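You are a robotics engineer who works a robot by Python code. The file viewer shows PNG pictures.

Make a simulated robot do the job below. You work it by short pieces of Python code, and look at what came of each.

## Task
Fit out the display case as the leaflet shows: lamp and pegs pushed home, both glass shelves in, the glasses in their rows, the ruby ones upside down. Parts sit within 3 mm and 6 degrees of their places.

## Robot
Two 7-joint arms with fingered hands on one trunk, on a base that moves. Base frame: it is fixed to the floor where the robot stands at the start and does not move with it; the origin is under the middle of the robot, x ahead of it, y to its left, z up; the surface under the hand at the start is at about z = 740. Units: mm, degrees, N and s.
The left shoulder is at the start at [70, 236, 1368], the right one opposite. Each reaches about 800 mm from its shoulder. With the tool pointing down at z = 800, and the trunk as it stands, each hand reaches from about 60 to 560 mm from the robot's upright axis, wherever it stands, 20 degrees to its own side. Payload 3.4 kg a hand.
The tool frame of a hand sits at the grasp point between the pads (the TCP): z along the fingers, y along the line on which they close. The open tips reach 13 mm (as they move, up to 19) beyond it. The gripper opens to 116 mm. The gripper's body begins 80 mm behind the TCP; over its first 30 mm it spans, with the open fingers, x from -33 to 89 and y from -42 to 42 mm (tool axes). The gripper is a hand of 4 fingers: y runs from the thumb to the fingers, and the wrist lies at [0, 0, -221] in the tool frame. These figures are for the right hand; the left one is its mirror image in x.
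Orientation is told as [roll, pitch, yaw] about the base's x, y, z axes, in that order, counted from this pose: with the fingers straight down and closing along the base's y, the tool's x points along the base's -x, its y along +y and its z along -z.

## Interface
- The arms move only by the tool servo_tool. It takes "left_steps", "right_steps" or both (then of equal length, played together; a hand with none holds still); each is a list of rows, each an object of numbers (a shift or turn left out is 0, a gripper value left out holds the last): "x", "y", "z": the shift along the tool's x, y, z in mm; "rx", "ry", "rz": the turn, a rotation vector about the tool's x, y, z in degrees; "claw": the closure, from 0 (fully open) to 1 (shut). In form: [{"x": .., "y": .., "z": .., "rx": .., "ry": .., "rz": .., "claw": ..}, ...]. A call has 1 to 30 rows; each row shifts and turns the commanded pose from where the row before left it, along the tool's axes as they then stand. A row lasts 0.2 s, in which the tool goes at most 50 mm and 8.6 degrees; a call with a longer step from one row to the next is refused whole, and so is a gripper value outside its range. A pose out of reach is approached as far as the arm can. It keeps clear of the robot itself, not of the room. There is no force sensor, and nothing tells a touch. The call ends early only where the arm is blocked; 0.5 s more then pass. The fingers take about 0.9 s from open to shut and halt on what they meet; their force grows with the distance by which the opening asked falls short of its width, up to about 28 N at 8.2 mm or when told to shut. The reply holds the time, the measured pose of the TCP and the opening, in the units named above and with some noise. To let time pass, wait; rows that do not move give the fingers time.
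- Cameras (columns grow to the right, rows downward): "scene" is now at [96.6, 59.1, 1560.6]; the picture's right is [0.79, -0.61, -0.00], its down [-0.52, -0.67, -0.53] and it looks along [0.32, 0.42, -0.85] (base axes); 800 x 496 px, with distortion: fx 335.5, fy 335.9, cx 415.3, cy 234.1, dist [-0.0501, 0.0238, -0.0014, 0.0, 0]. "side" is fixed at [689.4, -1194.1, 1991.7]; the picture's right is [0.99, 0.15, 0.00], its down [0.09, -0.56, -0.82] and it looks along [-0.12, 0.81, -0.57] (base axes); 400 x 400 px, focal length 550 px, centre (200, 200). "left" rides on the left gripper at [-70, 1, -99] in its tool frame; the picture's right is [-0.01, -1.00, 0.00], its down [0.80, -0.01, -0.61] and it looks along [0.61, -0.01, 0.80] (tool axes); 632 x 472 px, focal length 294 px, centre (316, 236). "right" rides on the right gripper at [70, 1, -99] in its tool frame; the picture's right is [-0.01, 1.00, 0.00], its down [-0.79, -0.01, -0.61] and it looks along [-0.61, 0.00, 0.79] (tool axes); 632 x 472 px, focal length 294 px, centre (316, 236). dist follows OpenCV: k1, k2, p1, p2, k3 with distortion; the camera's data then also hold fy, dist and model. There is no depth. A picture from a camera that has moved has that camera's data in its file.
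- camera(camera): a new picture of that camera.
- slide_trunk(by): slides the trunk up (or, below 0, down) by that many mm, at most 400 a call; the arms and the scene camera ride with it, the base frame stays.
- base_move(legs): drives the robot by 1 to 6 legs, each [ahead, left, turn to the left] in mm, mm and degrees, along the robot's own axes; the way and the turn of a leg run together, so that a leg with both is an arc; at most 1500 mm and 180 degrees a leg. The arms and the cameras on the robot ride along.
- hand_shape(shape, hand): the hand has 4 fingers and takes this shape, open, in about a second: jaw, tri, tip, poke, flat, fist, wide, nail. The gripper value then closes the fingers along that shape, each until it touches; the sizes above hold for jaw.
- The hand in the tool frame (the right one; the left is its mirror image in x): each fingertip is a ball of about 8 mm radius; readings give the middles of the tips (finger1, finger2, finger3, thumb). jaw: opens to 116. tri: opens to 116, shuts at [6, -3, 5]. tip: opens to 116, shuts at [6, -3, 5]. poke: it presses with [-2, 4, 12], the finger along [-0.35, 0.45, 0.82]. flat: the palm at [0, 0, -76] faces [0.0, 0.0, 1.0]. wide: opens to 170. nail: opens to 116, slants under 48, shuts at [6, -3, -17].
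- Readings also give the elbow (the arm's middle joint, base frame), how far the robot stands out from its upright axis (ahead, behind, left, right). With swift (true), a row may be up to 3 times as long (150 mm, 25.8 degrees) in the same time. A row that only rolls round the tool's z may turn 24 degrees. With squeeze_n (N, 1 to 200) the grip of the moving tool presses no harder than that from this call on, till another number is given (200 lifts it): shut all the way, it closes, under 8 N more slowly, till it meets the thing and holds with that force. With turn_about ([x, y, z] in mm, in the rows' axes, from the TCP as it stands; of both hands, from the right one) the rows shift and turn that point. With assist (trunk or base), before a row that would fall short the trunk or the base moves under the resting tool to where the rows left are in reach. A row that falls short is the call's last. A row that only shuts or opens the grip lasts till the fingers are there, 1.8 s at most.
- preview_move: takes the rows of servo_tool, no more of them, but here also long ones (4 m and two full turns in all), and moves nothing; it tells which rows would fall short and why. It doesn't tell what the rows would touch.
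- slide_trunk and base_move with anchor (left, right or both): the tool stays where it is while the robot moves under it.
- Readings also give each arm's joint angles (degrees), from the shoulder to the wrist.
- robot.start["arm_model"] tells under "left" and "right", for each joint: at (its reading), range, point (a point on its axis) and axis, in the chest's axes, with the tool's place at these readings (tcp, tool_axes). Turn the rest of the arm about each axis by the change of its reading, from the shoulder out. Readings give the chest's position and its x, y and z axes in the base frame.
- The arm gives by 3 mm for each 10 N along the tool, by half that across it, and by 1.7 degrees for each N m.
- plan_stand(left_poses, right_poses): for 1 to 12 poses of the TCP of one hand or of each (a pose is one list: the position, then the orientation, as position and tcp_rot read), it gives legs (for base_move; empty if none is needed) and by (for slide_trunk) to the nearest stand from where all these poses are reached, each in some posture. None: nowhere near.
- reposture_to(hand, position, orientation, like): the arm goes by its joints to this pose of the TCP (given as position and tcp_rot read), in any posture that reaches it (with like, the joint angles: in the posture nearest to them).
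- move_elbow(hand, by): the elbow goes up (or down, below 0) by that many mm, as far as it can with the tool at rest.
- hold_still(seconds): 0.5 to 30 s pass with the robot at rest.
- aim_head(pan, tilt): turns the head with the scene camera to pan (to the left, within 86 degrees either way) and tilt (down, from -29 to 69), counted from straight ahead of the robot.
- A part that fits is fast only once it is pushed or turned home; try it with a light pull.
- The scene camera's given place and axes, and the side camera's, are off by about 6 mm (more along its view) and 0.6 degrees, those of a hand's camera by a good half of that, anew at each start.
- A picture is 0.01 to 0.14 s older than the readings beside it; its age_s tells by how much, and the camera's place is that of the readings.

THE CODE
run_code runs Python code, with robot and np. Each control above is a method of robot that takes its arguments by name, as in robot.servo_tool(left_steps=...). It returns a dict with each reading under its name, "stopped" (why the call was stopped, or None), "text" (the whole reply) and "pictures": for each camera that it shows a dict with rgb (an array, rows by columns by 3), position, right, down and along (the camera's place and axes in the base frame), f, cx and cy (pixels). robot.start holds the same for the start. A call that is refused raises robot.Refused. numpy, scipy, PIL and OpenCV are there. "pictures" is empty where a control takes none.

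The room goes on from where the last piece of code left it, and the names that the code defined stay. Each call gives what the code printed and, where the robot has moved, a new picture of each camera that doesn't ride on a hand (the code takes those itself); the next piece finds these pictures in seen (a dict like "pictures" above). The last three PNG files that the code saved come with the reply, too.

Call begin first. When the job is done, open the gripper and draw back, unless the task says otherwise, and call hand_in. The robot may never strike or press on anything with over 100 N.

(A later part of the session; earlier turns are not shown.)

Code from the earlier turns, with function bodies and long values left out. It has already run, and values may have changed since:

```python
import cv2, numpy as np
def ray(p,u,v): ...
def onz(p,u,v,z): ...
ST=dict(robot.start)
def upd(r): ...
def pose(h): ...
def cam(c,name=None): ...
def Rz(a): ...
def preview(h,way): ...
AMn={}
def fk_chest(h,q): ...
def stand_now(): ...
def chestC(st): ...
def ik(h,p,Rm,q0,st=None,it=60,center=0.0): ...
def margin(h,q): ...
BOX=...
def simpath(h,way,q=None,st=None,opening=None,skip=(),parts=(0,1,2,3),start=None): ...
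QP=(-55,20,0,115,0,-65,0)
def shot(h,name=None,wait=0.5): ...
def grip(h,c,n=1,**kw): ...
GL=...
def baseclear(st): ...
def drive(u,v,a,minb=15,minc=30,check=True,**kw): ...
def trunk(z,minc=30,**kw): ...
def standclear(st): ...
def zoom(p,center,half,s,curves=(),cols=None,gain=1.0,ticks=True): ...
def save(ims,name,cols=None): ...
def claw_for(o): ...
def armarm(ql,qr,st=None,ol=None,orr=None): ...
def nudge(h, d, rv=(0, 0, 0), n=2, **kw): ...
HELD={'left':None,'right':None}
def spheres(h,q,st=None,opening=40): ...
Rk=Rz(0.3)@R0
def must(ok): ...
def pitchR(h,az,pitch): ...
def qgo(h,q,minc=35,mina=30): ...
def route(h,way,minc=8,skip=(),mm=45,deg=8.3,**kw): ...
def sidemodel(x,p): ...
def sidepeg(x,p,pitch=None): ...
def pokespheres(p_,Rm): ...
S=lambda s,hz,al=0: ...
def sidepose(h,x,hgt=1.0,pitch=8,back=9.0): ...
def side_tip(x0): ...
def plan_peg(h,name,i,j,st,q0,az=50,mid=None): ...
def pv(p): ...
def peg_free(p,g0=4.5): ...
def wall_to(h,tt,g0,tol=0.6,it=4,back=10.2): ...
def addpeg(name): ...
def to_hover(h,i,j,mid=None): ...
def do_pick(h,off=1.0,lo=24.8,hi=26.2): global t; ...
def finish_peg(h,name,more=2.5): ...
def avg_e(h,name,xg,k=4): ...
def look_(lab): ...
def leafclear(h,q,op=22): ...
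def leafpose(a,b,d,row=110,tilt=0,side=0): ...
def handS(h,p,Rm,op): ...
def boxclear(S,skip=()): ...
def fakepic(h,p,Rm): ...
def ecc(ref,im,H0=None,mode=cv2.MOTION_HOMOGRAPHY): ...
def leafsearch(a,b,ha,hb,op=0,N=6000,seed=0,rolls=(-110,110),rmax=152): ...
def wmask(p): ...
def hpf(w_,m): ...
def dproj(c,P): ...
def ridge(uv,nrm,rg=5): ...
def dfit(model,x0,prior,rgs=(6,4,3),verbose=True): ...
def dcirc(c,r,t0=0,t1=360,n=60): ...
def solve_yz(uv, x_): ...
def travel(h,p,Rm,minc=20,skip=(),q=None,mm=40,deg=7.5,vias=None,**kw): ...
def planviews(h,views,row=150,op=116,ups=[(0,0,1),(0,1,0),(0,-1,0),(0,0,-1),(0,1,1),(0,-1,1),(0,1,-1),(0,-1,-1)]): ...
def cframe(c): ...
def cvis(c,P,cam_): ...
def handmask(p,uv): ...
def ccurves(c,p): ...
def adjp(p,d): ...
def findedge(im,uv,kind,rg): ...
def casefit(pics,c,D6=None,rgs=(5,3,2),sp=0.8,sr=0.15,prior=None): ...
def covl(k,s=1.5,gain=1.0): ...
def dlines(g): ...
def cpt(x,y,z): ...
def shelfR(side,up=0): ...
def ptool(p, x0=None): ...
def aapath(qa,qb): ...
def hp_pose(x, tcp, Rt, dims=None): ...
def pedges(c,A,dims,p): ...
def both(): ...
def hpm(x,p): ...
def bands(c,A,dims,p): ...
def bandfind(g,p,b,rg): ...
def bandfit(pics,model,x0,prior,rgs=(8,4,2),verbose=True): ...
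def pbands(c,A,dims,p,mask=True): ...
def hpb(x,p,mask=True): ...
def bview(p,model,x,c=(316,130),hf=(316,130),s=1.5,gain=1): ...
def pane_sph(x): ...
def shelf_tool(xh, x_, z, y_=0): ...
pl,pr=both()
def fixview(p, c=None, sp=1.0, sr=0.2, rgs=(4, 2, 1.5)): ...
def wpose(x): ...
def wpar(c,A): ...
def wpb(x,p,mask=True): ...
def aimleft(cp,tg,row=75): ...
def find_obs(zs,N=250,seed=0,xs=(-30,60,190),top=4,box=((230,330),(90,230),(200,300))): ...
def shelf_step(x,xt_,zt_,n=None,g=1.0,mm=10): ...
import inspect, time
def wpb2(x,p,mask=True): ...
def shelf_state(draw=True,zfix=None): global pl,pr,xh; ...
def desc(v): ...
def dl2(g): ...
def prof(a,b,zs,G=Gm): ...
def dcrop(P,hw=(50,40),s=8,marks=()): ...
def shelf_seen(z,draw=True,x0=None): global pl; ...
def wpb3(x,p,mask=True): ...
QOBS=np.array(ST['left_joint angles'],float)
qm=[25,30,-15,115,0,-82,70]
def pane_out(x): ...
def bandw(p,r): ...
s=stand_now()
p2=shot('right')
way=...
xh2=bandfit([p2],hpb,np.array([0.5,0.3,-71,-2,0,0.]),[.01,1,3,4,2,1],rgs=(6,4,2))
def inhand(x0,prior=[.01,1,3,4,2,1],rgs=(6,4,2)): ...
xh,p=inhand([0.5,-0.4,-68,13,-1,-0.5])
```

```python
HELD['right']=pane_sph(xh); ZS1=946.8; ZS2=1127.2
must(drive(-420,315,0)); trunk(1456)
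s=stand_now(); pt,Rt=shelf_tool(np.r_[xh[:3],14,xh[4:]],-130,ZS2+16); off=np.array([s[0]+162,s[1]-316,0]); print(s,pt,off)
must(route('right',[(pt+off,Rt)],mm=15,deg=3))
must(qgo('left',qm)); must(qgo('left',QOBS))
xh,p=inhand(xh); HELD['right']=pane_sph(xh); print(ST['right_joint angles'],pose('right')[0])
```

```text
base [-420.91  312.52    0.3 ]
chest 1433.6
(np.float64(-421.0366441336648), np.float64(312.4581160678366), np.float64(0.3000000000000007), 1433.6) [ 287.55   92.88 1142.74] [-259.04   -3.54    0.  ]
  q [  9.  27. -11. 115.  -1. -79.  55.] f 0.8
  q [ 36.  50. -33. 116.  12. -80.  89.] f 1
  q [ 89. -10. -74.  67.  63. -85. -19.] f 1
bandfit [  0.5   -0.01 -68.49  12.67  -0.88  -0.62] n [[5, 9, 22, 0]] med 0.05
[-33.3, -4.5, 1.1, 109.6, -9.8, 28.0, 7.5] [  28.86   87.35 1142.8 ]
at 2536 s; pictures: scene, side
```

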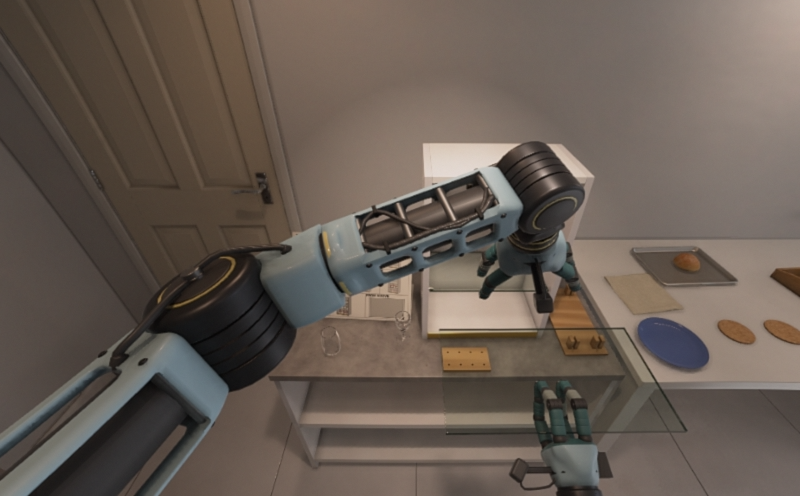

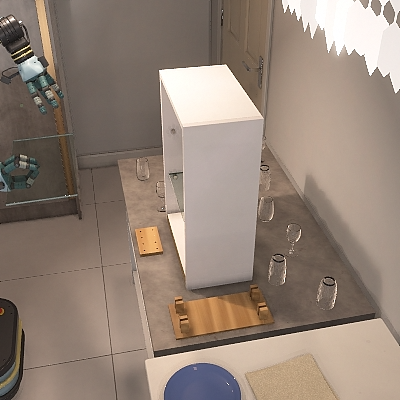

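```python
print(pose('left')[0], standclear(np.array([-162,316,0,1433.6])), armarm(np.array(ST['left_joint angles'],float),np.array(ST['right_joint angles'],float)))
must(drive(-175,316,0,minc=25))
x=shelf_state(); print(pl['position'])
```

```text
[ 106.08  142.96 1317.9 ] ((204, 'counter'), (37.0, 'case_r', 3)) 139.4607386047226
base [-175.38  315.52    0.3 ]
hand [-141.82    0.44 1145.18    0.08   -1.1     0.15] 
seen [-143.53   -0.71 1144.31    0.07   -1.09    0.15  359.5 ] gaps L near/far 4.0 3.8 R 2.3 2.6 fix (array([ 0.58, -0.46,  1.27, -0.03,  0.05, -0.13]), 494, 0.28150452466040976) xh [  0.5   -0.1  -68.58  12.82  -0.92  -0.62]
[ 250.74  172.96 1377.94]
at 2539 s; pictures: scene, side, a.png
```

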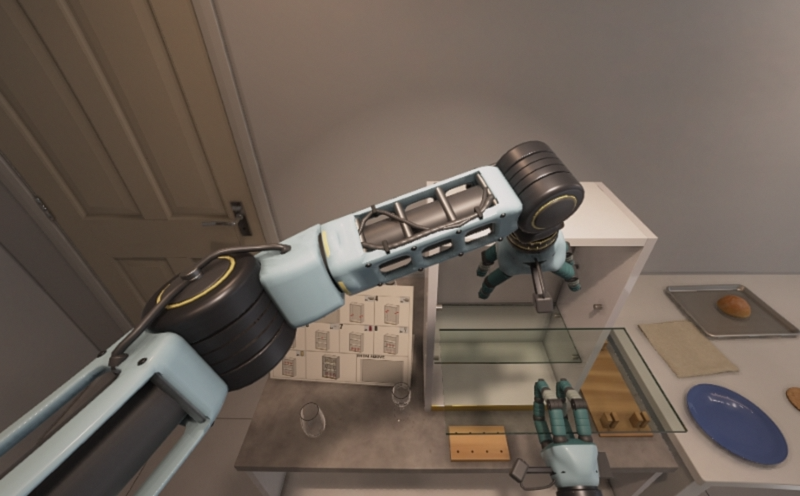

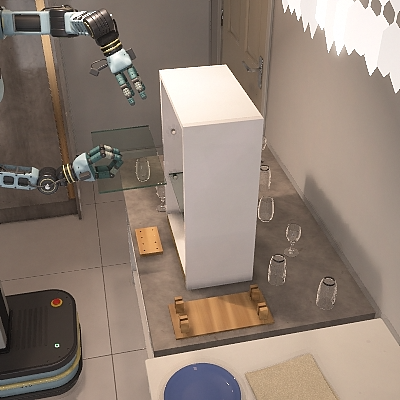

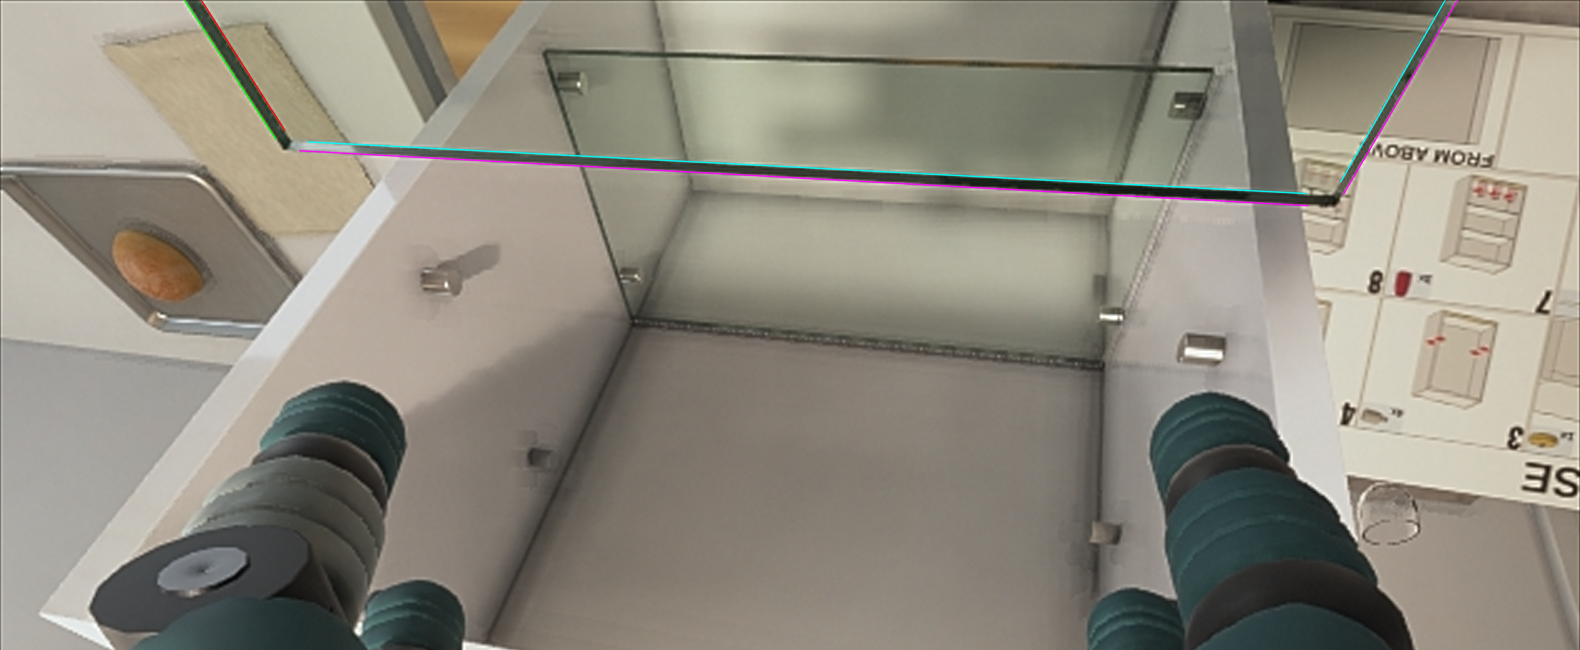

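```python
for xt_ in(-104,-100,-65,-25,20):
    shelf_step(x,xt_,ZS2+14); x=shelf_state(xt_==20)
    if xt_>-104 and (abs(x[1])>2.2 or abs(x[3])>0.5 or abs(x[4])>1.5): print('check'); x=shelf_state(); break
```

```text
hand [-104.29    1.17 1141.43    0.19   -0.17    0.65] 
seen [-105.04    0.66 1140.07    0.26   -0.17    0.61  359.5 ] gaps L near/far 2.9 2.1 R 3.4 4.2 fix (array([ 0.57, -0.38,  1.36, -0.  ,  0.06, -0.16]), 505, 0.2776734257545763) xh [  0.5   -0.16 -68.63  12.83  -0.54  -0.62]
hand [ -97.2     0.86 1141.92   -0.4    -0.08   -0.14] 
seen [ -98.89    0.76 1141.     -0.21   -0.08   -0.15  359.5 ] gaps L near/far 2.0 2.8 R 4.3 3.6 fix (array([ 0.68, -0.37,  1.37, -0.  ,  0.07, -0.17]), 506, 0.26552771234060224) xh [  0.5   -0.17 -68.68  12.85  -0.52  -0.62]
hand [ -64.29    0.42 1142.11    0.15   -0.01    0.05] 
seen [ -65.36   -0.13 1140.6     0.35   -0.02   -0.05  359.5 ] gaps L near/far 3.9 2.7 R 2.4 3.6 fix (array([ 0.35, -0.14,  1.83,  0.01, -0.01, -0.07]), 489, 0.2805861691013485) xh [  0.5   -0.15 -68.65  12.86  -0.43  -0.63]
hand [ -24.5     0.19 1142.56   -0.46   -0.12    0.06] 
seen [ -25.74    0.18 1141.88   -0.3    -0.13   -0.01  359.5 ] gaps L near/far 2.5 3.5 R 3.8 2.8 fix (array([ 0.45, -0.42,  1.89,  0.06,  0.01, -0.07]), 449, 0.2886084768642988) xh [  0.5   -0.19 -68.5   12.79  -0.51  -0.64]
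hand [  23.11    1.02 1141.83   -0.05    0.2    -0.28] 
seen [  21.03    0.05 1141.33    0.18   -0.02   -0.27  359.49] gaps L near/far 3.4 2.8 R 2.9 3.5 fix (array([ 0.12, -0.65,  1.76,  0.02, -0.04,  0.01]), 441, 0.300424565733792) xh [  0.5   -0.32 -68.61  12.8   -0.53  -0.63]
at 2549 s; pictures: scene, side, a.png
```

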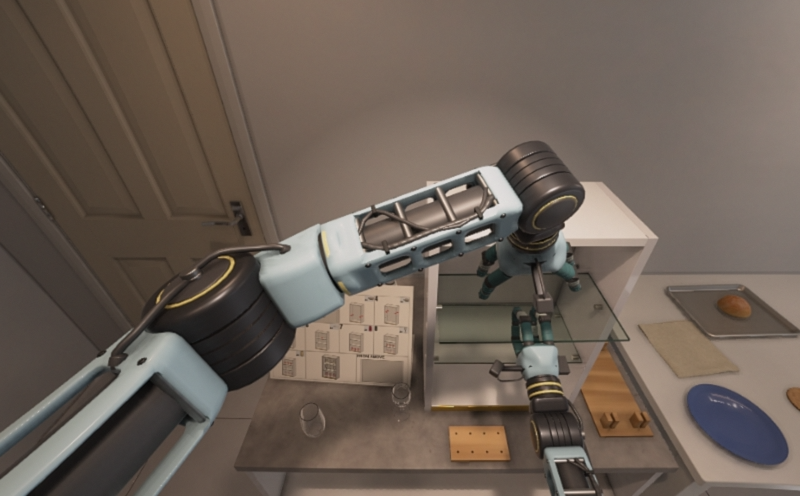

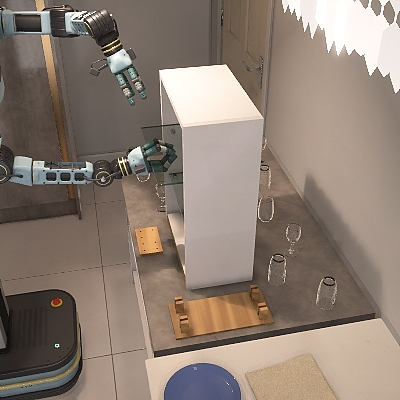

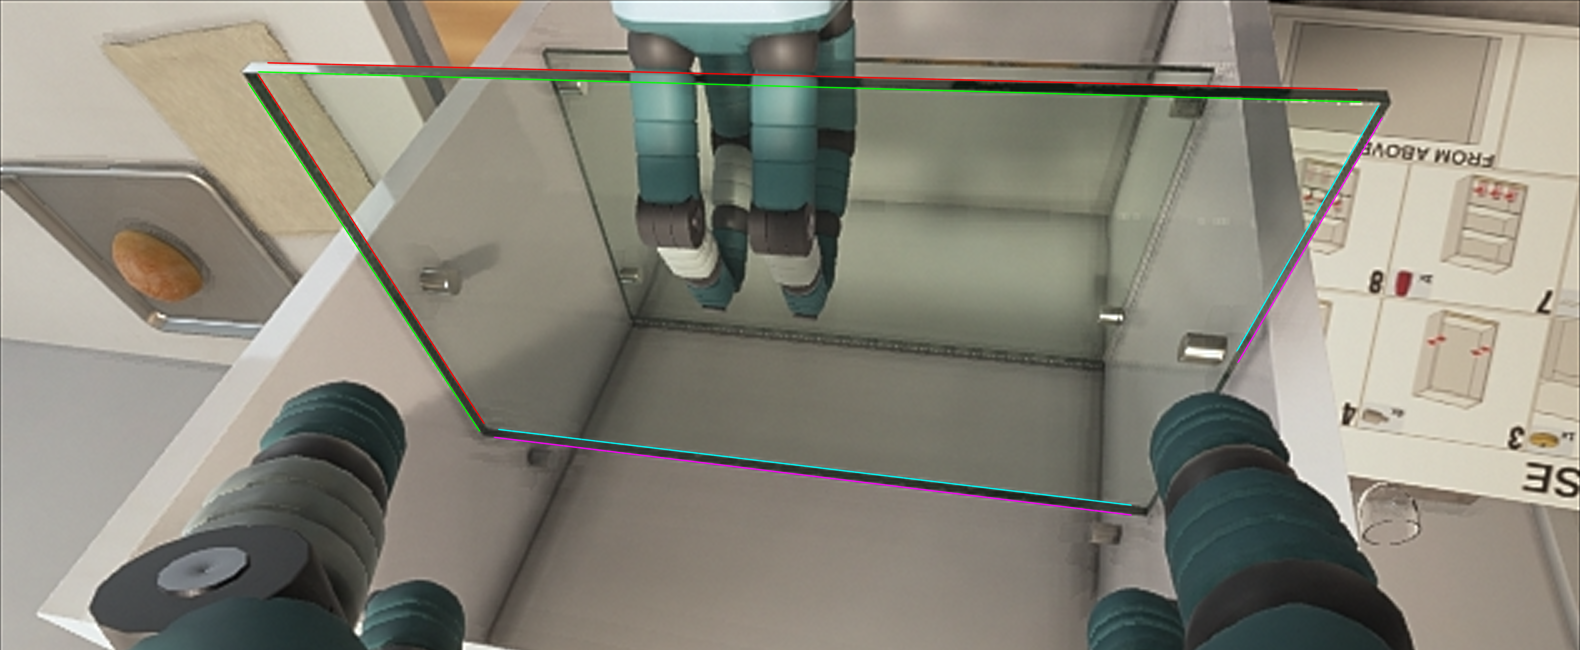

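```python
for xt_,zt_ in((62,13),(98,11),(106.5,4)):
    shelf_step(x,xt_,ZS2+zt_,mm=8); x=shelf_state(zt_==4)
    if abs(x[1])>2.2 or abs(x[3])>0.5 or abs(x[4])>1.5: print('check'); x=shelf_state(); break
```

```text
hand [  63.46    0.23 1139.62   -0.02    0.23    0.29] 
seen [  61.79   -0.77 1137.82    0.02    0.46    0.51  359.5 ] gaps L near/far 4.0 3.9 R 2.4 2.4 fix (array([ 2.45, -1.58,  2.54,  0.36,  0.39, -0.13]), 411, 0.3181548073830972) xh [  0.5   -0.39 -68.81  12.92  -0.57  -0.62]
hand [  99.55    0.66 1139.56   -0.04   -0.31   -0.69] 
seen [  97.6    -0.09 1139.53    0.03   -0.4    -0.8   359.51] gaps L near/far 3.3 3.2 R 3.0 3.1 fix (array([ 0.01, -0.31,  1.63,  0.05, -0.08, -0.06]), 439, 0.28299053460435064) xh [  0.5   -0.54 -68.84  13.07  -0.65  -0.61]
hand [ 107.15    1.7  1132.15   -0.04    0.63    0.19] 
seen [ 105.26    0.62 1131.79   -0.06    0.14    0.15  359.5 ] gaps L near/far 2.4 2.6 R 3.9 3.7 fix (array([-0.09, -0.29,  1.65,  0.09, -0.13, -0.02]), 436, 0.2910809358225589) xh [  0.5   -0.81 -68.83  13.42  -0.68  -0.61]
at 2556 s; pictures: scene, side, a.png
```

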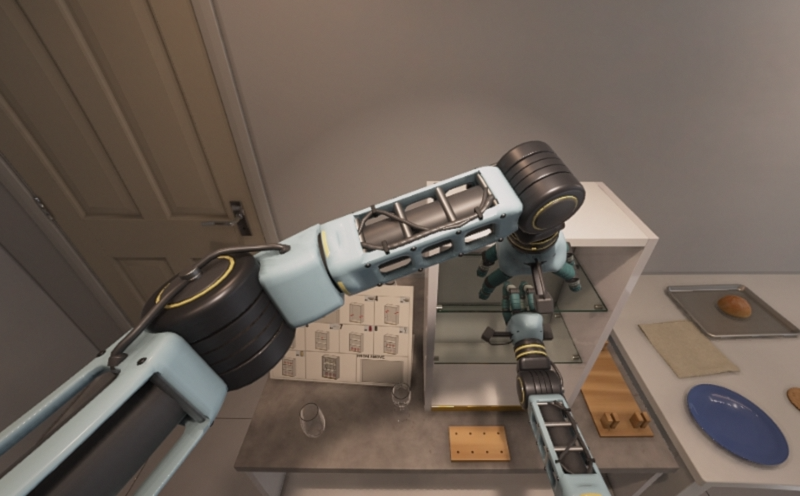

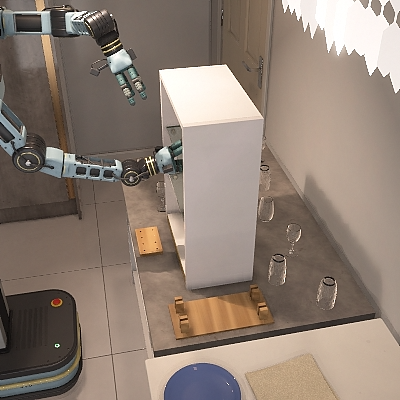

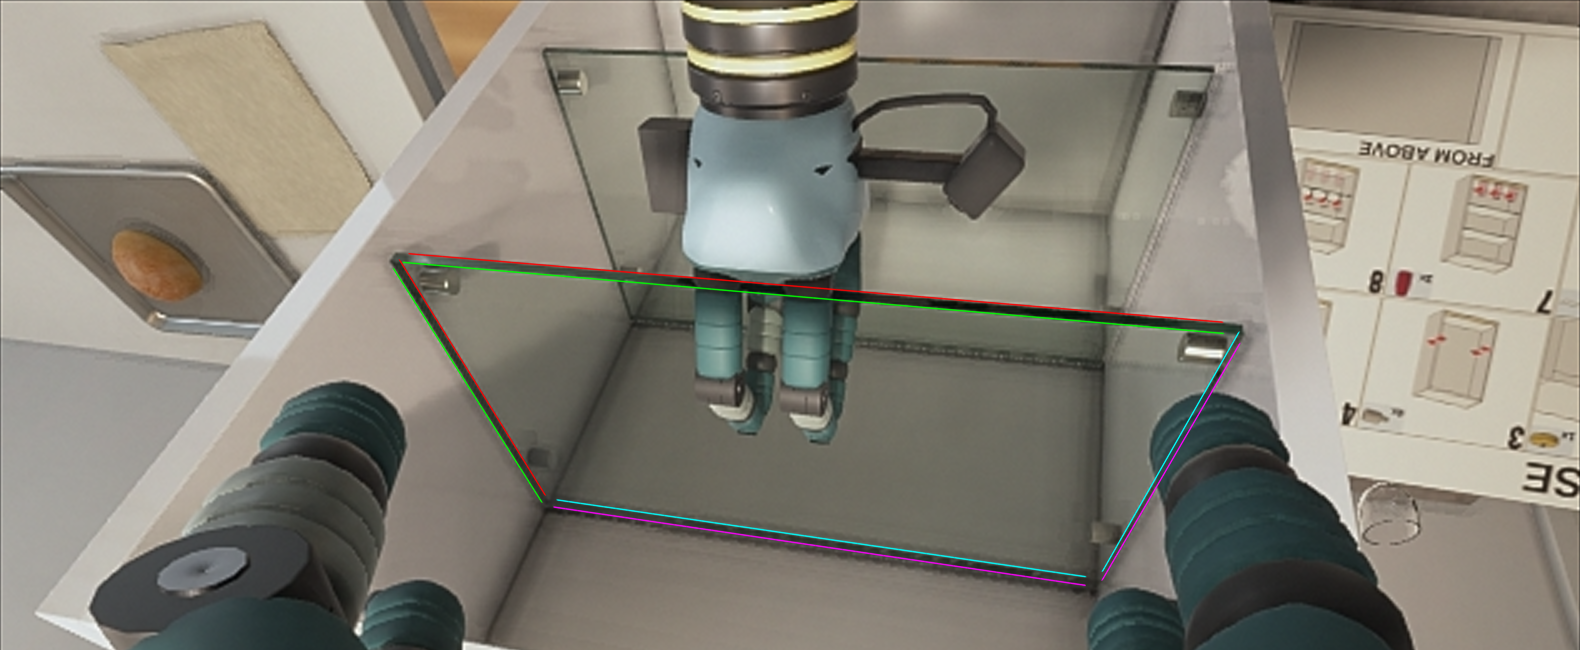

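```python
shelf_step(x,107,ZS2+2.5,mm=2); x=shelf_state(False)
shelf_step(x,107.2,ZS2,mm=2); x=shelf_state(False)
nudge('right',[0,0,-2],n=2); x=shelf_state()
```

```text
hand [ 109.2     1.39 1128.51   -0.01    1.64    0.36] 
seen [ 107.75    0.53 1129.84   -0.07   -0.01    0.18  359.51] gaps L near/far 2.5 2.7 R 3.8 3.6 fix (array([-0.05, -0.25,  1.68,  0.03, -0.04, -0.03]), 434, 0.29312845523051617) xh [  0.5   -2.59 -69.71  14.45  -0.55  -0.6 ]
hand [ 108.74    0.42 1126.99   -0.02    1.74    0.21] 
seen [ 108.25    0.06 1128.51   -0.04   -0.05    0.18  359.5 ] gaps L near/far 3.0 3.2 R 3.3 3.2 fix (array([-0.07, -0.25,  1.72,  0.04, -0.05, -0.03]), 441, 0.2856558986265129) xh [  0.5   -2.63 -69.79  14.56  -0.69  -0.59]
hand [ 109.47    0.92 1124.77   -0.02    1.66    0.11] 
seen [ 107.63    0.25 1126.8     0.01    0.01   -0.03  359.5 ] gaps L near/far 2.9 2.9 R 3.4 3.4 fix (array([ 0.03, -0.31,  1.81,  0.04, -0.02, -0.02]), 435, 0.3026069868101155) xh [  0.5   -2.68 -69.97  14.55  -0.72  -0.58]
at 2560 s; pictures: scene, side, a.png
```

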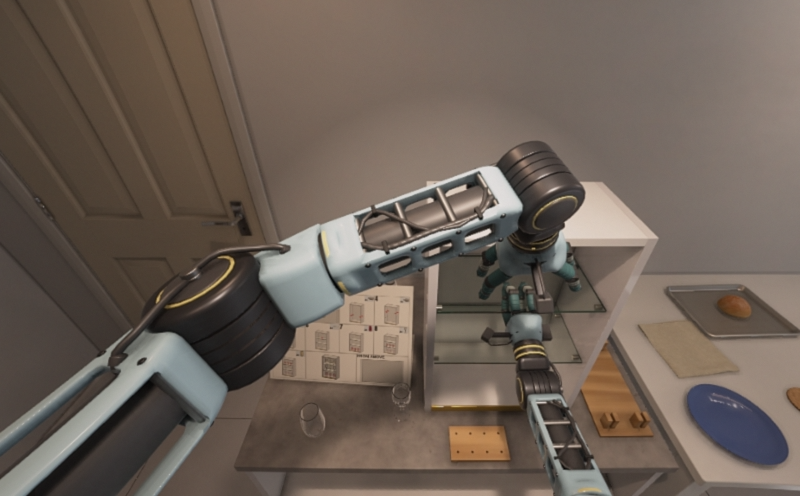

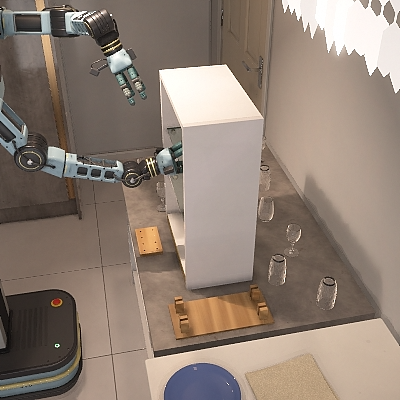

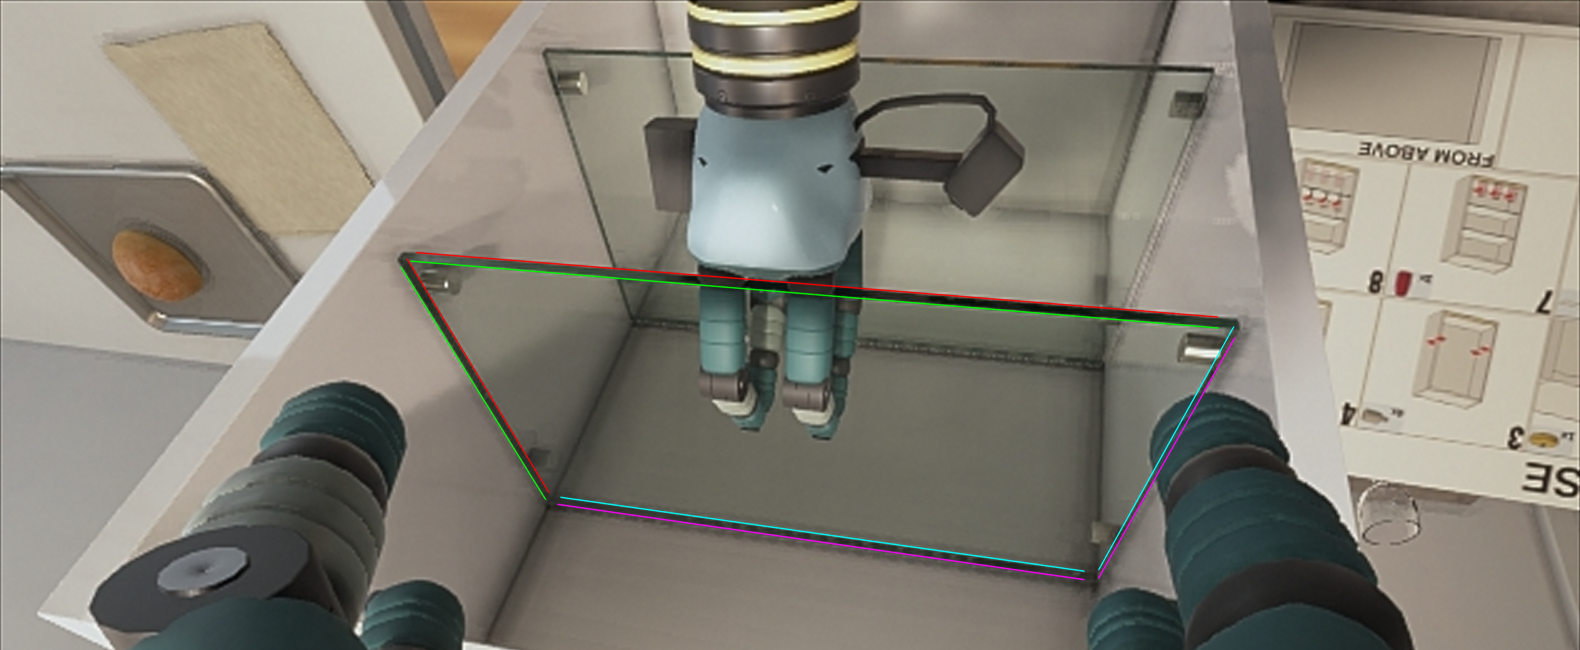

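```python
nudge('right',[0,0,-2],n=2); x=shelf_state(False)
if x[2]>1125.6 and abs(x[0]-107.2)<1.3:
    grip('right',claw_for(34),4); HELD['right']=None
    x=shelf_seen(1126.8,False)
    nudge('right',[-30,0,1.5],n=4); nudge('right',[-120,0,0],n=8)
    x=shelf_seen(1126.8); BOX['shelf2']=((455,-86,1123.5),(647,275,1130.5))
```

```text
hand [ 108.71    0.7  1124.27   -0.09    1.57    0.58] 
seen [ 107.49    0.61 1126.75    0.02   -0.     -0.03  359.5 ] gaps L near/far 2.6 2.5 R 3.7 3.8 fix (array([ 0.53, -0.62,  0.67,  0.06,  0.04, -0.01]), 434, 0.29717308280703714) xh [  0.5   -2.91 -70.38  14.58  -0.29  -0.57]
seen [ 107.49    0.5  1126.8    -0.01    0.01   -0.02  359.5 ]
seen [ 107.8     0.58 1126.2    -0.1     0.06    0.02  359.49]
at 2568 s; pictures: scene, side, a.png
```

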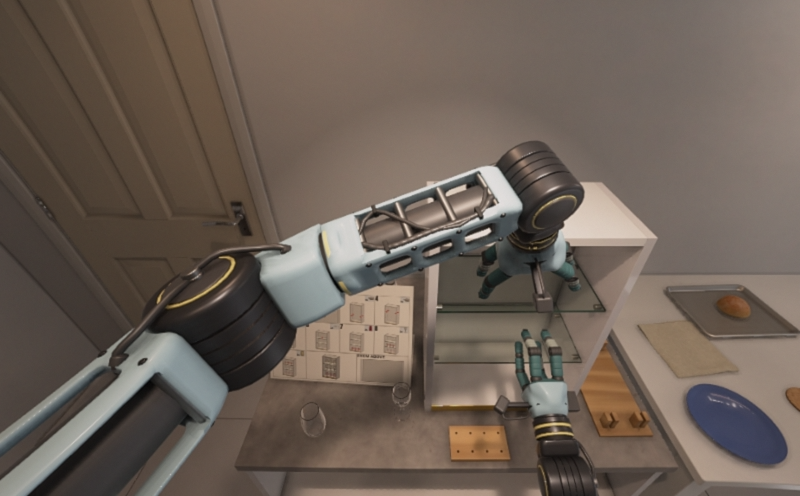

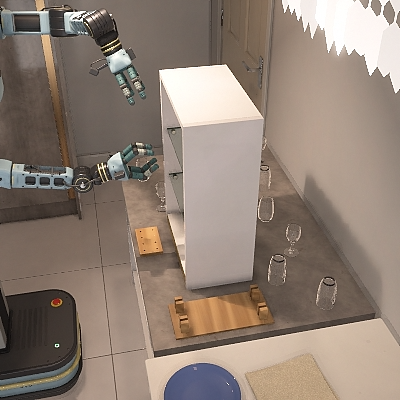

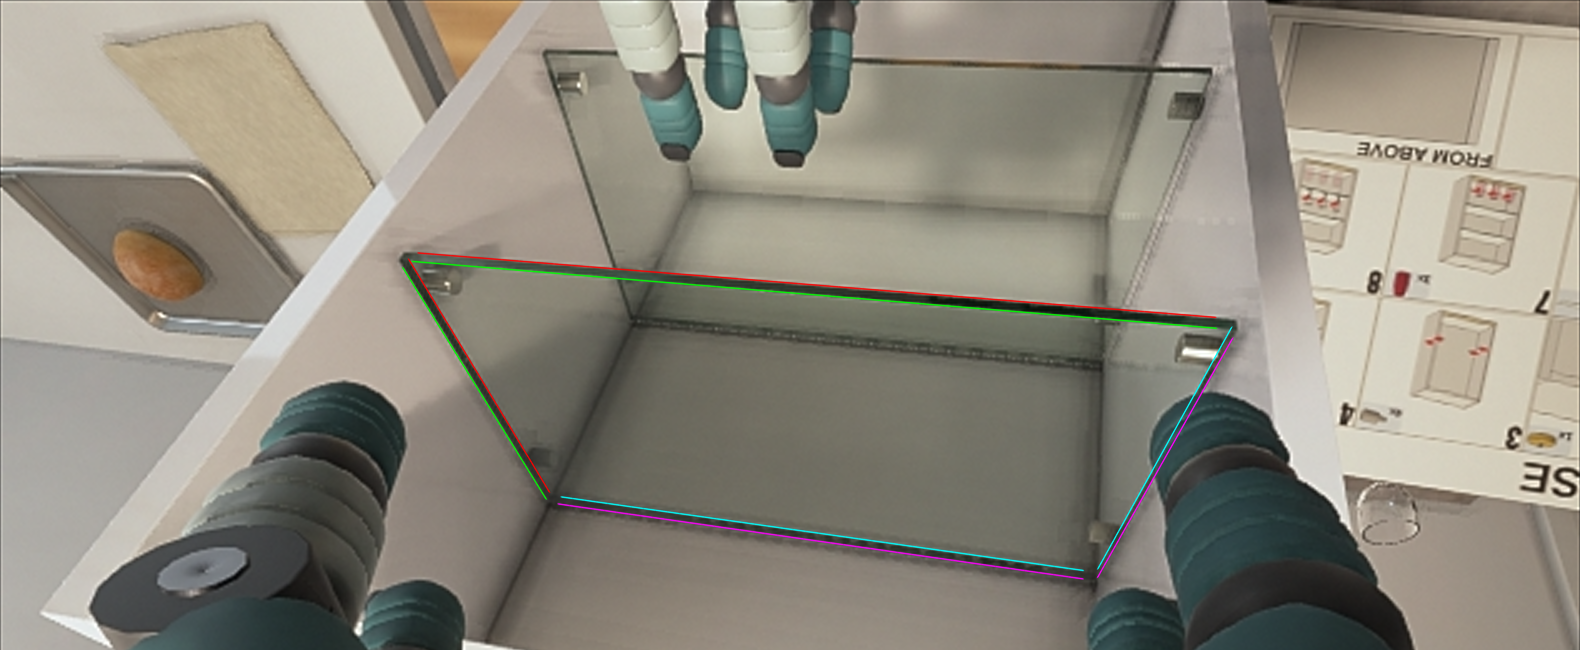

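```python
for h_ in('left','right'):
    print(AMn[h_]['rng'].tolist())
pc,Rc,pts,axs=fk_chest('right',np.zeros(7)); print(np.round(pts),np.round(axs,2),pc)
print([k for k in ST.keys()])
```

```text
[[-66.0, 170.0], [-23.0, 147.0], [-147.0, 147.0], [2.0, 144.0], [-164.0, 164.0], [-115.0, 115.0], [-172.0, 172.0]]
[[-66.0, 170.0], [-23.0, 147.0], [-147.0, 147.0], [2.0, 144.0], [-164.0, 164.0], [-115.0, 115.0], [-172.0, 172.0]]
[[  68. -171.    0.]
 [  68. -238.   -0.]
 [  68. -238.  -82.]
 [  97. -238. -273.]
 [  68. -237. -371.]
 [  69. -237. -577.]
 [  69. -237. -632.]] [[ 0. -1. -0.]
 [-1.  0. -0.]
 [ 0.  0. -1.]
 [-0. -1. -0.]
 [ 0.  0. -1.]
 [-0. -1. -0.]
 [ 0.  0. -1.]] [  69.14 -236.68 -798.41]
['stopped', 'text', 't', 'left_position', 'left_tcp_rot', 'left_opening', 'left_shape', 'left_fingertips', 'left_joint angles', 'left_elbow', 'right_position', 'right_tcp_rot', 'right_opening', 'right_shape', 'right_fingertips', 'right_joint angles', 'right_elbow', 'trunk travel left (down, up)', 'robot x, y, heading', 'stands out', 'chest position', 'chest axes', 'head pan, tilt', 'pictures', 'arm_model', "right joints allow a turn about the tool's z of", 'taken', "left joints allow a turn about the tool's z of", 'left hand out of reach, approached as far as the arm can', 'right hand out of reach, approached as far as the arm can']
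at 2568 s; pictures: none, as the robot has not moved
```

```python
print(ST['trunk travel left (down, up)'],ST['chest position'],ST['stands out'])
for k in list(BOX):
    if k.startswith('peg'): BOX.pop(k)
def fastclear(S,skip=()):
    ks=[k for k in BOX if k not in skip]; lo=np.array([BOX[k][0] for k in ks],float); hi=np.array([BOX[k][1] for k in ks],float)
    d=np.linalg.norm(np.maximum(0,np.maximum(lo[:,None]-S[None,:,:3],S[None,:,:3]-hi[:,None])),axis=2)-S[None,:,3]; i,j=np.unravel_index(d.argmin(),d.shape)
    return (round(float(d[i,j]),1),ks[i],int(S[j,4]) if S.shape[1]>4 else -1)
def clear(h,q,st=None,opening=40,skip=(),parts=(0,1,2,3)):
    S=spheres(h,q,st,opening); return fastclear(S[np.isin(S[:,4],parts)],skip)
for g,skip in (('R3',()),('R2',('R3',)),('W3',('R3','R2')),('R1',()),('W2',()),('T2',('W2',)),('T3',('W2','T2','R1','R2','R3','W3'))):
    zg=740+(82 if g[0]=='W' else 50)
    for pitch in(12,20,30,45):
        o=[]
        for az in range(-150,151,10):
            Rm=pitchR('right',az,pitch); P=np.r_[GL[g],zg]-Rm[:,2]*4.5; S=handS('right',P,Rm,85)
            c=fastclear(S,skip+(g,'counter'))[0]
            if c>12: o.append('%d:%d'%(az,min(c,99)))
        print(g,pitch,' '.join(o))
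```

```text
[-942.0, -2.0] [-273.8, 231.2, 1436.2] [574.0, 263.0, 296.0, 294.0]
R3 12 -110:16 30:18 40:14
R3 20 -110:16 -20:14 -10:19 0:19 10:19 20:22 30:28 40:23 50:16
R3 30 -110:28 -20:21 -10:43 0:46 10:43 20:38 30:36 40:35 50:32 60:27 70:25 80:25 90:25 100:25 110:25
R3 45 -120:16 -110:41 -100:47 -90:36 -80:27 -70:18 -50:12 -40:22 -30:30 -20:40 -10:46 0:48 10:46 20:45 30:44 40:45 50:47 60:50 70:53 80:52 90:52 100:52 110:41 120:16
R2 12 100:16 110:25 120:33 130:35 140:34
R2 20 100:16 110:26 120:33 130:36 140:38 150:19
R2 30 100:17 110:26 120:31 130:37 140:36 150:33
R2 45 80:15 90:17 100:21 110:24 120:28 130:34 140:34 150:35
W3 12 60:42 70:65 80:92 90:99 100:78 110:41
W3 20 -110:14 60:39 70:75 80:92 90:99 100:80 110:44
W3 30 -120:19 -110:31 -100:17 -90:13 -80:14 -70:15 -60:21 60:36 70:70 80:92 90:99 100:83 110:50 120:19
W3 45 -130:14 -120:37 -110:54 -100:43 -90:40 -80:42 -70:47 -60:39 -50:16 50:16 60:41 70:68 80:93 90:99 100:89 110:62 120:37 130:14
R1 12 -40:21
R1 20 110:12
R1 30 -50:20 50:15 100:20 110:18
R1 45 -110:28 -100:23 -90:23 -80:31 -70:46 -60:46 -50:23 50:32 60:51 70:44 80:40 90:42 100:52 110:30
W2 12 
W2 20 
W2 30 
W2 45 
T2 12 -120:32 -110:67 -100:99 -90:99 -80:99 -70:82 -60:54 -50:17 60:22 70:45
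T2 20 -120:37 -110:70 -100:99 -90:99 -80:97 -70:68 -60:36 70:33
T2 30 -130:17 -120:45 -110:76 -100:99 -90:99 -80:73 -70:47 -60:24 70:20 80:23 130:17
T2 45 -140:20 -130:40 -120:63 -110:88 -100:99 -90:76 -80:49 -70:22 70:13 80:40 90:49 100:47 110:51 120:56 130:40 140:20
T3 12 -120:32 -110:67 -100:84 -90:75 -80:66 -70:46 -60:22 70:17 80:54 90:75 100:84 110:67 120:32
T3 20 -120:37 -110:70 -100:83 -90:75 -80:66 -70:33 70:20 80:56 90:75 100:83 110:70 120:37
T3 30 -130:17 -120:45 -110:76 -100:82 -90:75 -80:47 -70:20 70:26 80:59 90:75 100:82 110:76 120:45 130:17
T3 45 -140:20 -130:40 -120:63 -110:84 -100:80 -90:68 -80:40 -70:13 60:13 70:38 80:65 90:75 100:80 110:84 120:63 130:40 140:20
at 2568 s; pictures: none, as the robot has not moved
```

```python
must(drive(-430,316,0,minc=20)); must(qgo('left',qm)); must(qgo('left',QP))
CYL={g:(*GL[g],{'R':30,'T':31,'W':27}[g[0]],740,740+{'R':100,'T':93,'W':113}[g[0]]) for g in GL}
for g in GL: BOX.pop(g,None)
def fastclear(S,skip=()):
    ks=[k for k in BOX if k not in skip]; lo=np.array([BOX[k][0] for k in ks],float); hi=np.array([BOX[k][1] for k in ks],float)
    d=np.linalg.norm(np.maximum(0,np.maximum(lo[:,None]-S[None,:,:3],S[None,:,:3]-hi[:,None])),axis=2)
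    kc=[k for k in CYL if k not in skip]
    if kc:
        C_=np.array([CYL[k] for k in kc],float); dr=np.maximum(0,np.linalg.norm(S[None,:,:2]-C_[:,None,:2],axis=2)-C_[:,2:3]); dz=np.maximum(0,np.maximum(C_[:,3:4]-S[None,:,2],S[None,:,2]-C_[:,4:5])); d=np.vstack([d,np.hypot(dr,dz)]); ks=ks+kc
    d=d-S[None,:,3]; i,j=np.unravel_index(d.argmin(),d.shape)
    return (round(float(d[i,j]),1),ks[i],int(S[j,4]) if S.shape[1]>4 else -1)
BOX['tablestuff']=((330,-1500,760),(950,-400,800))
for g,skip in (('R3',()),('R3',('R2',)),('R2',()),('R2',('R3',)),('W3',('R3','R2')),('R1',('T2',)),('W2',('T2',)),('T2',()),('T3',('W2','T2','R1','R2','R3','W3'))):
    zg=740+(82 if g[0]=='W' else 52); pitch=2 if g[0]=='W' else 11; o=[]
    for az in range(-150,151,10):
        Rm=pitchR('right',az,pitch); P=np.r_[GL[g],zg]-Rm[:,2]*4.5; S=handS('right',P,Rm,85)
        c=fastclear(S,skip+(g,'counter'))[0]
        if c>6: o.append('%d:%d'%(az,min(c,99)))
    print(g,skip,' '.join(o))
print(BOX['rack'])
```

```text
base [-427.95  318.74    0.2 ]
  q [ 46.  33. -38. 107.  22. -80.  63.] f 0.8
  q [ 34.  47. -29. 116.  11. -82.  86.] f 1
  q [-38.  26.  -5. 116.   2. -68.  17.] f 0.8
  q [-56.  21.   0. 116.   0. -65.   1.] f 1
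R3 () -110:20
R3 ('R2',) -110:20 -60:29
R2 () -90:11 90:6 100:7
R2 ('R3',) -90:11 90:6 100:16 110:25 120:33 130:35 140:33 150:11
W3 ('R3', 'R2') -110:17 60:11 70:41 80:77 90:99 100:77 110:39
R1 ('T2',) -70:40 -60:66 -50:41 -40:21 50:8 100:13 110:9
W2 ('T2',) -90:23 -80:32 -70:36 -60:40 -50:45 -40:51 -30:38 -20:24 -10:14 0:10 10:14 20:24 30:38 40:51 50:24
T2 () -110:10 -100:16 -90:17 -80:20 -70:26 -60:33 -50:17 60:20 70:17 80:14
T3 ('W2', 'T2', 'R1', 'R2', 'R3', 'W3') -120:32 -110:67 -100:84 -90:75 -80:66 -70:47 -60:22 70:17 80:54 90:75 100:84 110:67 120:32
((374, -301, 736), (674, -161, 790))
at 2580 s; pictures: scene, side
```

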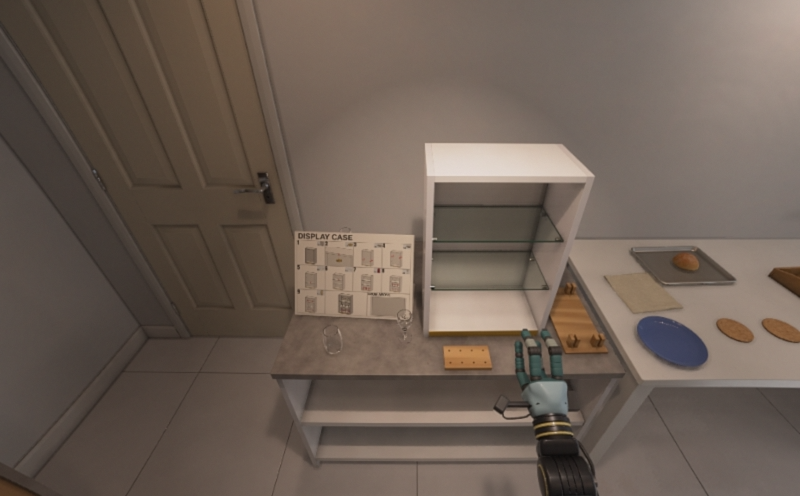

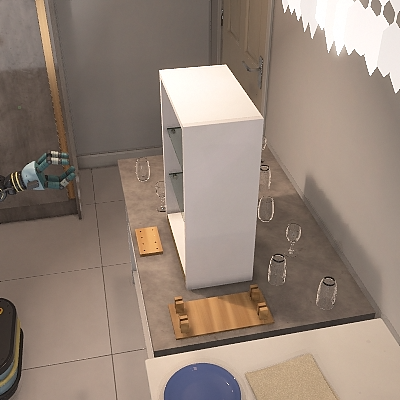

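```python
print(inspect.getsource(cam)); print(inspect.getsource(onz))
ps=cam('scene')
for nm,uv,z in (('plate L',(637,330),778),('plate near',(694,367),778),('plate far',(652,317),778),('plate R',(708,355),778),('cloth',(604,277),762),('cloth',(638,312),762),('cloth',(682,309),762),('tray',(629,250),780),('tray',(670,285),780),('tray',(735,281),780),('bun',(686,261),800),('table corner',(641,381),760),('post',(573,336),790),('post',(596,337),790),('post',(570,285),790)):
    print(nm,np.round(onz(ps,uv,z)))
for uv in((238,190),(266,190),(262,174),(270,203)):
    d=ray(ps,uv); print('handle',np.round(ps['position']+d*(960-ps['position'][0])/d[0]))
save([zoom(ps,(620,300),(130,90),6)],'a.png')
```

```text
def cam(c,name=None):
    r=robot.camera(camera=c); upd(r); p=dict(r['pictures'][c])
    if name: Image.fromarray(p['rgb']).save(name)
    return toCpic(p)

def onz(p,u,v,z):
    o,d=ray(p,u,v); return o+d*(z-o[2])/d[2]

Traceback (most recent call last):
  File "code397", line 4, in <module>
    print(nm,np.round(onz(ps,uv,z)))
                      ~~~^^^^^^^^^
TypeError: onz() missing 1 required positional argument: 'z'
at 2580 s; pictures: none, as the robot has not moved
```

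```python
for nm,uv,z in (('plate L',(637,330),778),('plate near',(694,367),778),('plate far',(652,317),778),('plate R',(708,355),778),('cloth',(604,277),762),('cloth',(638,312),762),('cloth',(682,309),762),('tray',(629,250),780),('tray',(670,285),780),('tray',(735,281),780),('bun',(686,261),800),('table corner',(641,381),760),('post',(573,336),790),('post',(596,337),790),('post',(570,285),790)):
    print(nm,np.round(onz(ps,*uv,z)))
for uv in((238,190),(266,190),(262,174),(270,203)):
    o,d=ray(ps,*uv); print('handle',np.round(o+d*(960-o[0])/d[0]))
save([zoom(ps,(620,300),(130,90),6)],'a.png')
```

```text
plate L [ 426. -416.  778.]
plate near [ 288. -514.  778.]
plate far [ 481. -499.  778.]
plate R [ 329. -586.  778.]
cloth [ 703. -438.  762.]
cloth [ 518. -476.  762.]
cloth [ 531. -646.  762.]
tray [ 856. -614.  780.]
tray [ 636. -660.  780.]
tray [ 657. -931.  780.]
bun [ 755. -793.  800.]
table corner [ 256. -343.  760.]
post [ 396. -186.  790.]
post [ 391. -259.  790.]
post [ 629. -264.  790.]
handle [ 960. 1062. 1016.]
handle [ 960.  943. 1015.]
handle [ 960.  941. 1088.]
handle [960. 941. 953.]
at 2580 s; pictures: a.png
```

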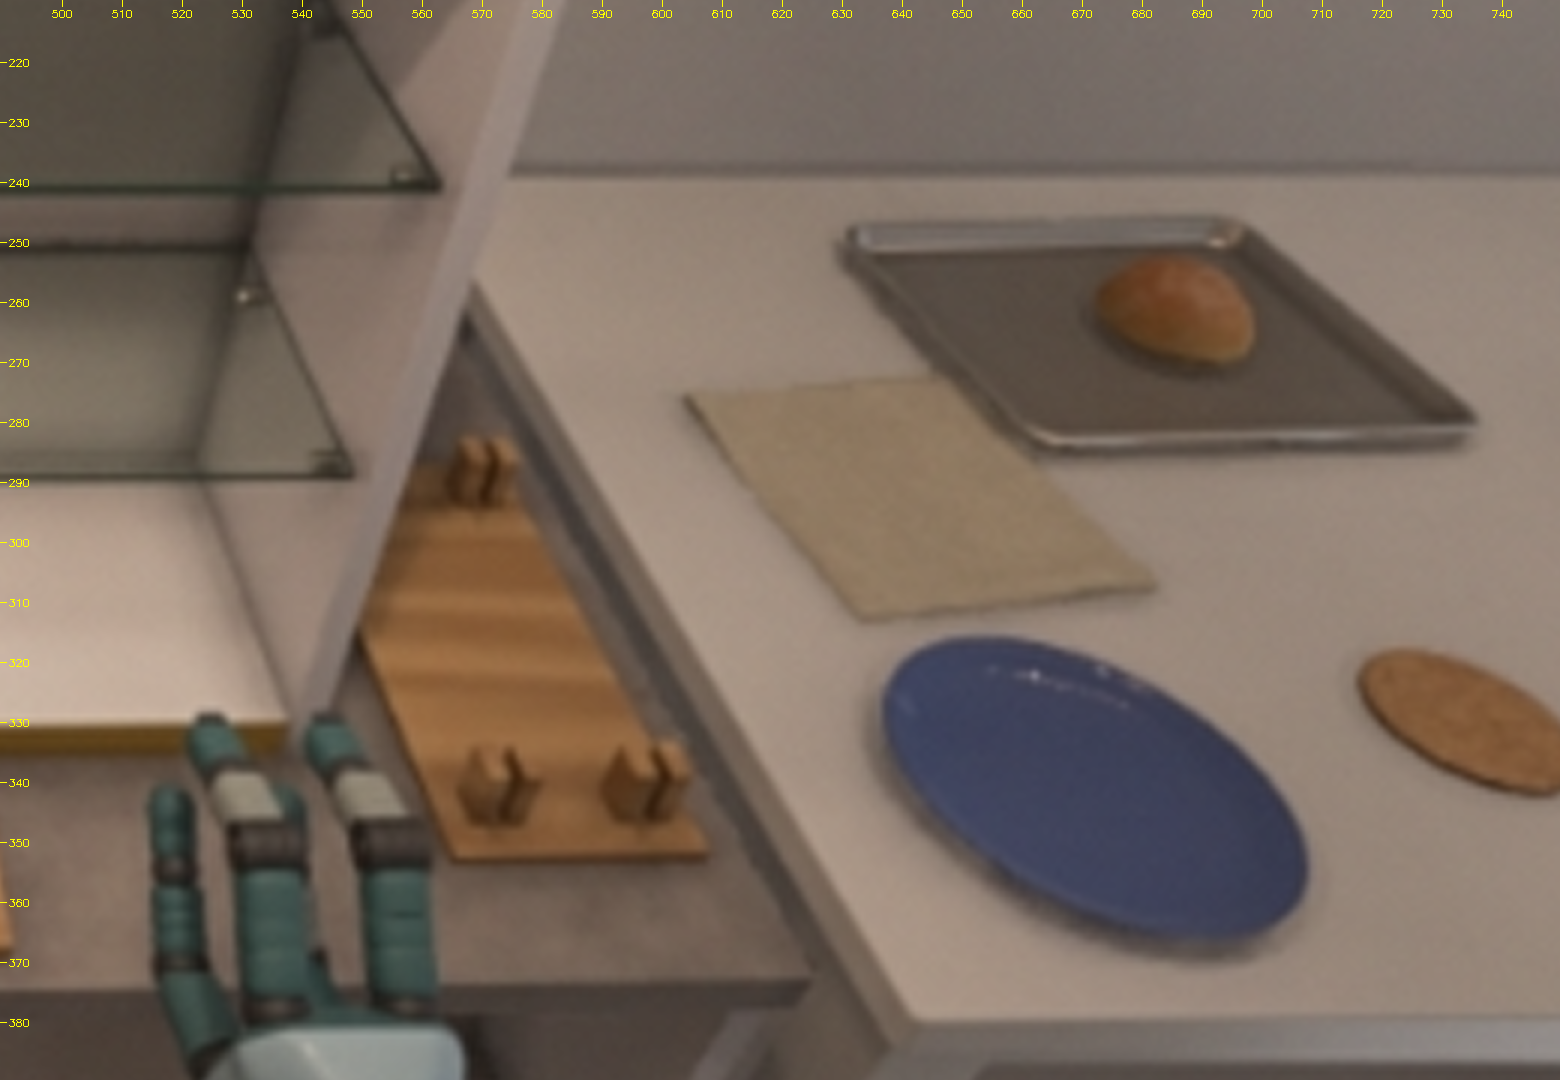

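```python
BOX.pop('tablestuff'); BOX.pop('rack')
BOX.update(rack=((374,-301,736),(674,-161,754)),posts1=((385,-292,736),(430,-168,790)),posts2=((620,-292,736),(664,-168,790)),plate=((285,-620,760),(505,-410,785)),cloth=((515,-660,760),(730,-435,766)),tray=((630,-950,760),(890,-605,815)),handle=((925,900,930),(1005,1100,1110)))
def gpose(g,az,pitch=None,hg=None,h='right',xy=None):
    pitch={'R':11,'T':11,'W':2}[g[0]] if pitch is None else pitch; hg={'R':52,'T':50,'W':82}[g[0]] if hg is None else hg
    Rm=pitchR(h,az,pitch); return np.r_[CYL[g][:2] if xy is None else xy,740+hg]-Rm[:,2]*4.5,Rm
def stsearch(h,poses,skip,box,N=400,seed=0,op=85,top=6,minb=20):
    rs=np.random.RandomState(seed); out=[]; o='left' if h=='right' else 'right'
    k=0
    while k<N:
        st=tuple(np.round([rs.uniform(*b) for b in box]))
        if baseclear(st)[0]<minb: k+=0.02; continue
        c0,A=chestC(st); sh=c0+A@[68,-238 if h=='right' else 238,0]
        if max(np.linalg.norm(P-221*Rm[:,2]-sh) for P,Rm in poses)>555: k+=0.02; continue
        k+=1; q=np.array([rs.uniform(0,90),rs.uniform(0,80),rs.uniform(-60,60),60,rs.uniform(-100,100),rs.uniform(-60,60),rs.uniform(-100,100)]); cs=(1e9,); mm=1e9; qs=[]
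        for P,Rm in poses:
            q,ok=ik(h,P,Rm,q,st,it=40)
            if not ok: break
            S=spheres(h,q,st,op); cs=min(cs,fastclear(S[S[:,4]<2][:-1],skip)); mm=min(mm,margin(h,q)); qs.append(q)
        if not ok: continue
        co=clear(o,np.array(QP,float),st,116)
        out.append((min(cs[0],45)+min(mm,25)+min(co[0],60)*0.5-max(0,20-min(abs(q[5]) for q in qs))*0.5,st,qs,cs,round(mm),co))
    out.sort(key=lambda o:-o[0])
    for o_ in out[:top]: print([int(v) for v in o_[1]],np.round(o_[2][0]),o_[3:])
    return out
t0=time.time()
for az in(20,35,50):
    print(az,fastclear(handS('right',*gpose('R3',az),85),('R3','counter')))
ps_=[gpose('R3',40)]; ps_.append((ps_[0][0]-ps_[0][1][:,2]*60+[0,0,60],ps_[0][1]))
o3=stsearch('right',ps_,('R3',),((-80,120),(-500,0),(-10,100),(900,1200)),N=200); print(time.time()-t0)
ps_=[gpose('R2',105),gpose('W3',80)]
o2=stsearch('right',ps_,('R3','R2','W3'),((-80,120),(-500,0),(-10,100),(900,1200)),N=200)
```

```text
20 (6.1, 'posts2', -1)
35 (22.3, 'table', -1)
50 (1.6, 'table', -1)
[-52, -433, 77, 1011] [  1.  99. -63.  62. -70. -36. -69.] ((49.2, 'cloth', 1), 25, (525.6, 'table', 0))
[17, -253, 76, 1059] [-22. 101. -82.  71. -57. -74. -57.] ((57.6, 'table', 1), 27, (487.5, 'counter', 2))
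[-3, -419, 69, 1079] [ 15.  88. -65.  69. -68. -35. -91.] ((49.8, 'cloth', 1), 36, (472.1, 'table', 2))
[-67, -253, 62, 994] [  27.   93.  -74.   52. -112.  -35.  -44.] ((44.5, 'table', 1), 32, (523.4, 'counter', 1))
[-8, -360, 60, 1089] [  1.  76. -32.  63. -96. -23. -85.] ((43.7, 'cloth', 1), 40, (455.8, 'counter', 1))
[-34, -287, 57, 1064] [ -0.  77. -28.  56.  56.  24. 123.] ((43.0, 'cloth', 1), 36, (468.4, 'counter', 1))
3.025888681411743
[40, -285, 90, 956] [  75.  117. -130.   45.   32.   94.  149.] ((45.8, 'posts2', 1), 17, (453.2, 'table', 0))
[14, -308, 76, 901] [-10. 107. -59.  48.  54.  93. 151.] ((33.7, 'posts2', 1), 19, (450.9, 'table', 0))
[28, -285, 80, 959] [-28.  57.  69.  47. 124. -96.   2.] ((-17.7, 'posts2', 1), 19, (467.4, 'table', 0))
[34, -310, 94, 904] [ 102.  129. -100.   45.  163.  -93.   -6.] ((-4.3, 'posts2', 1), 1, (439.5, 'table', 0))
at 2580 s; pictures: none, as the robot has not moved
```

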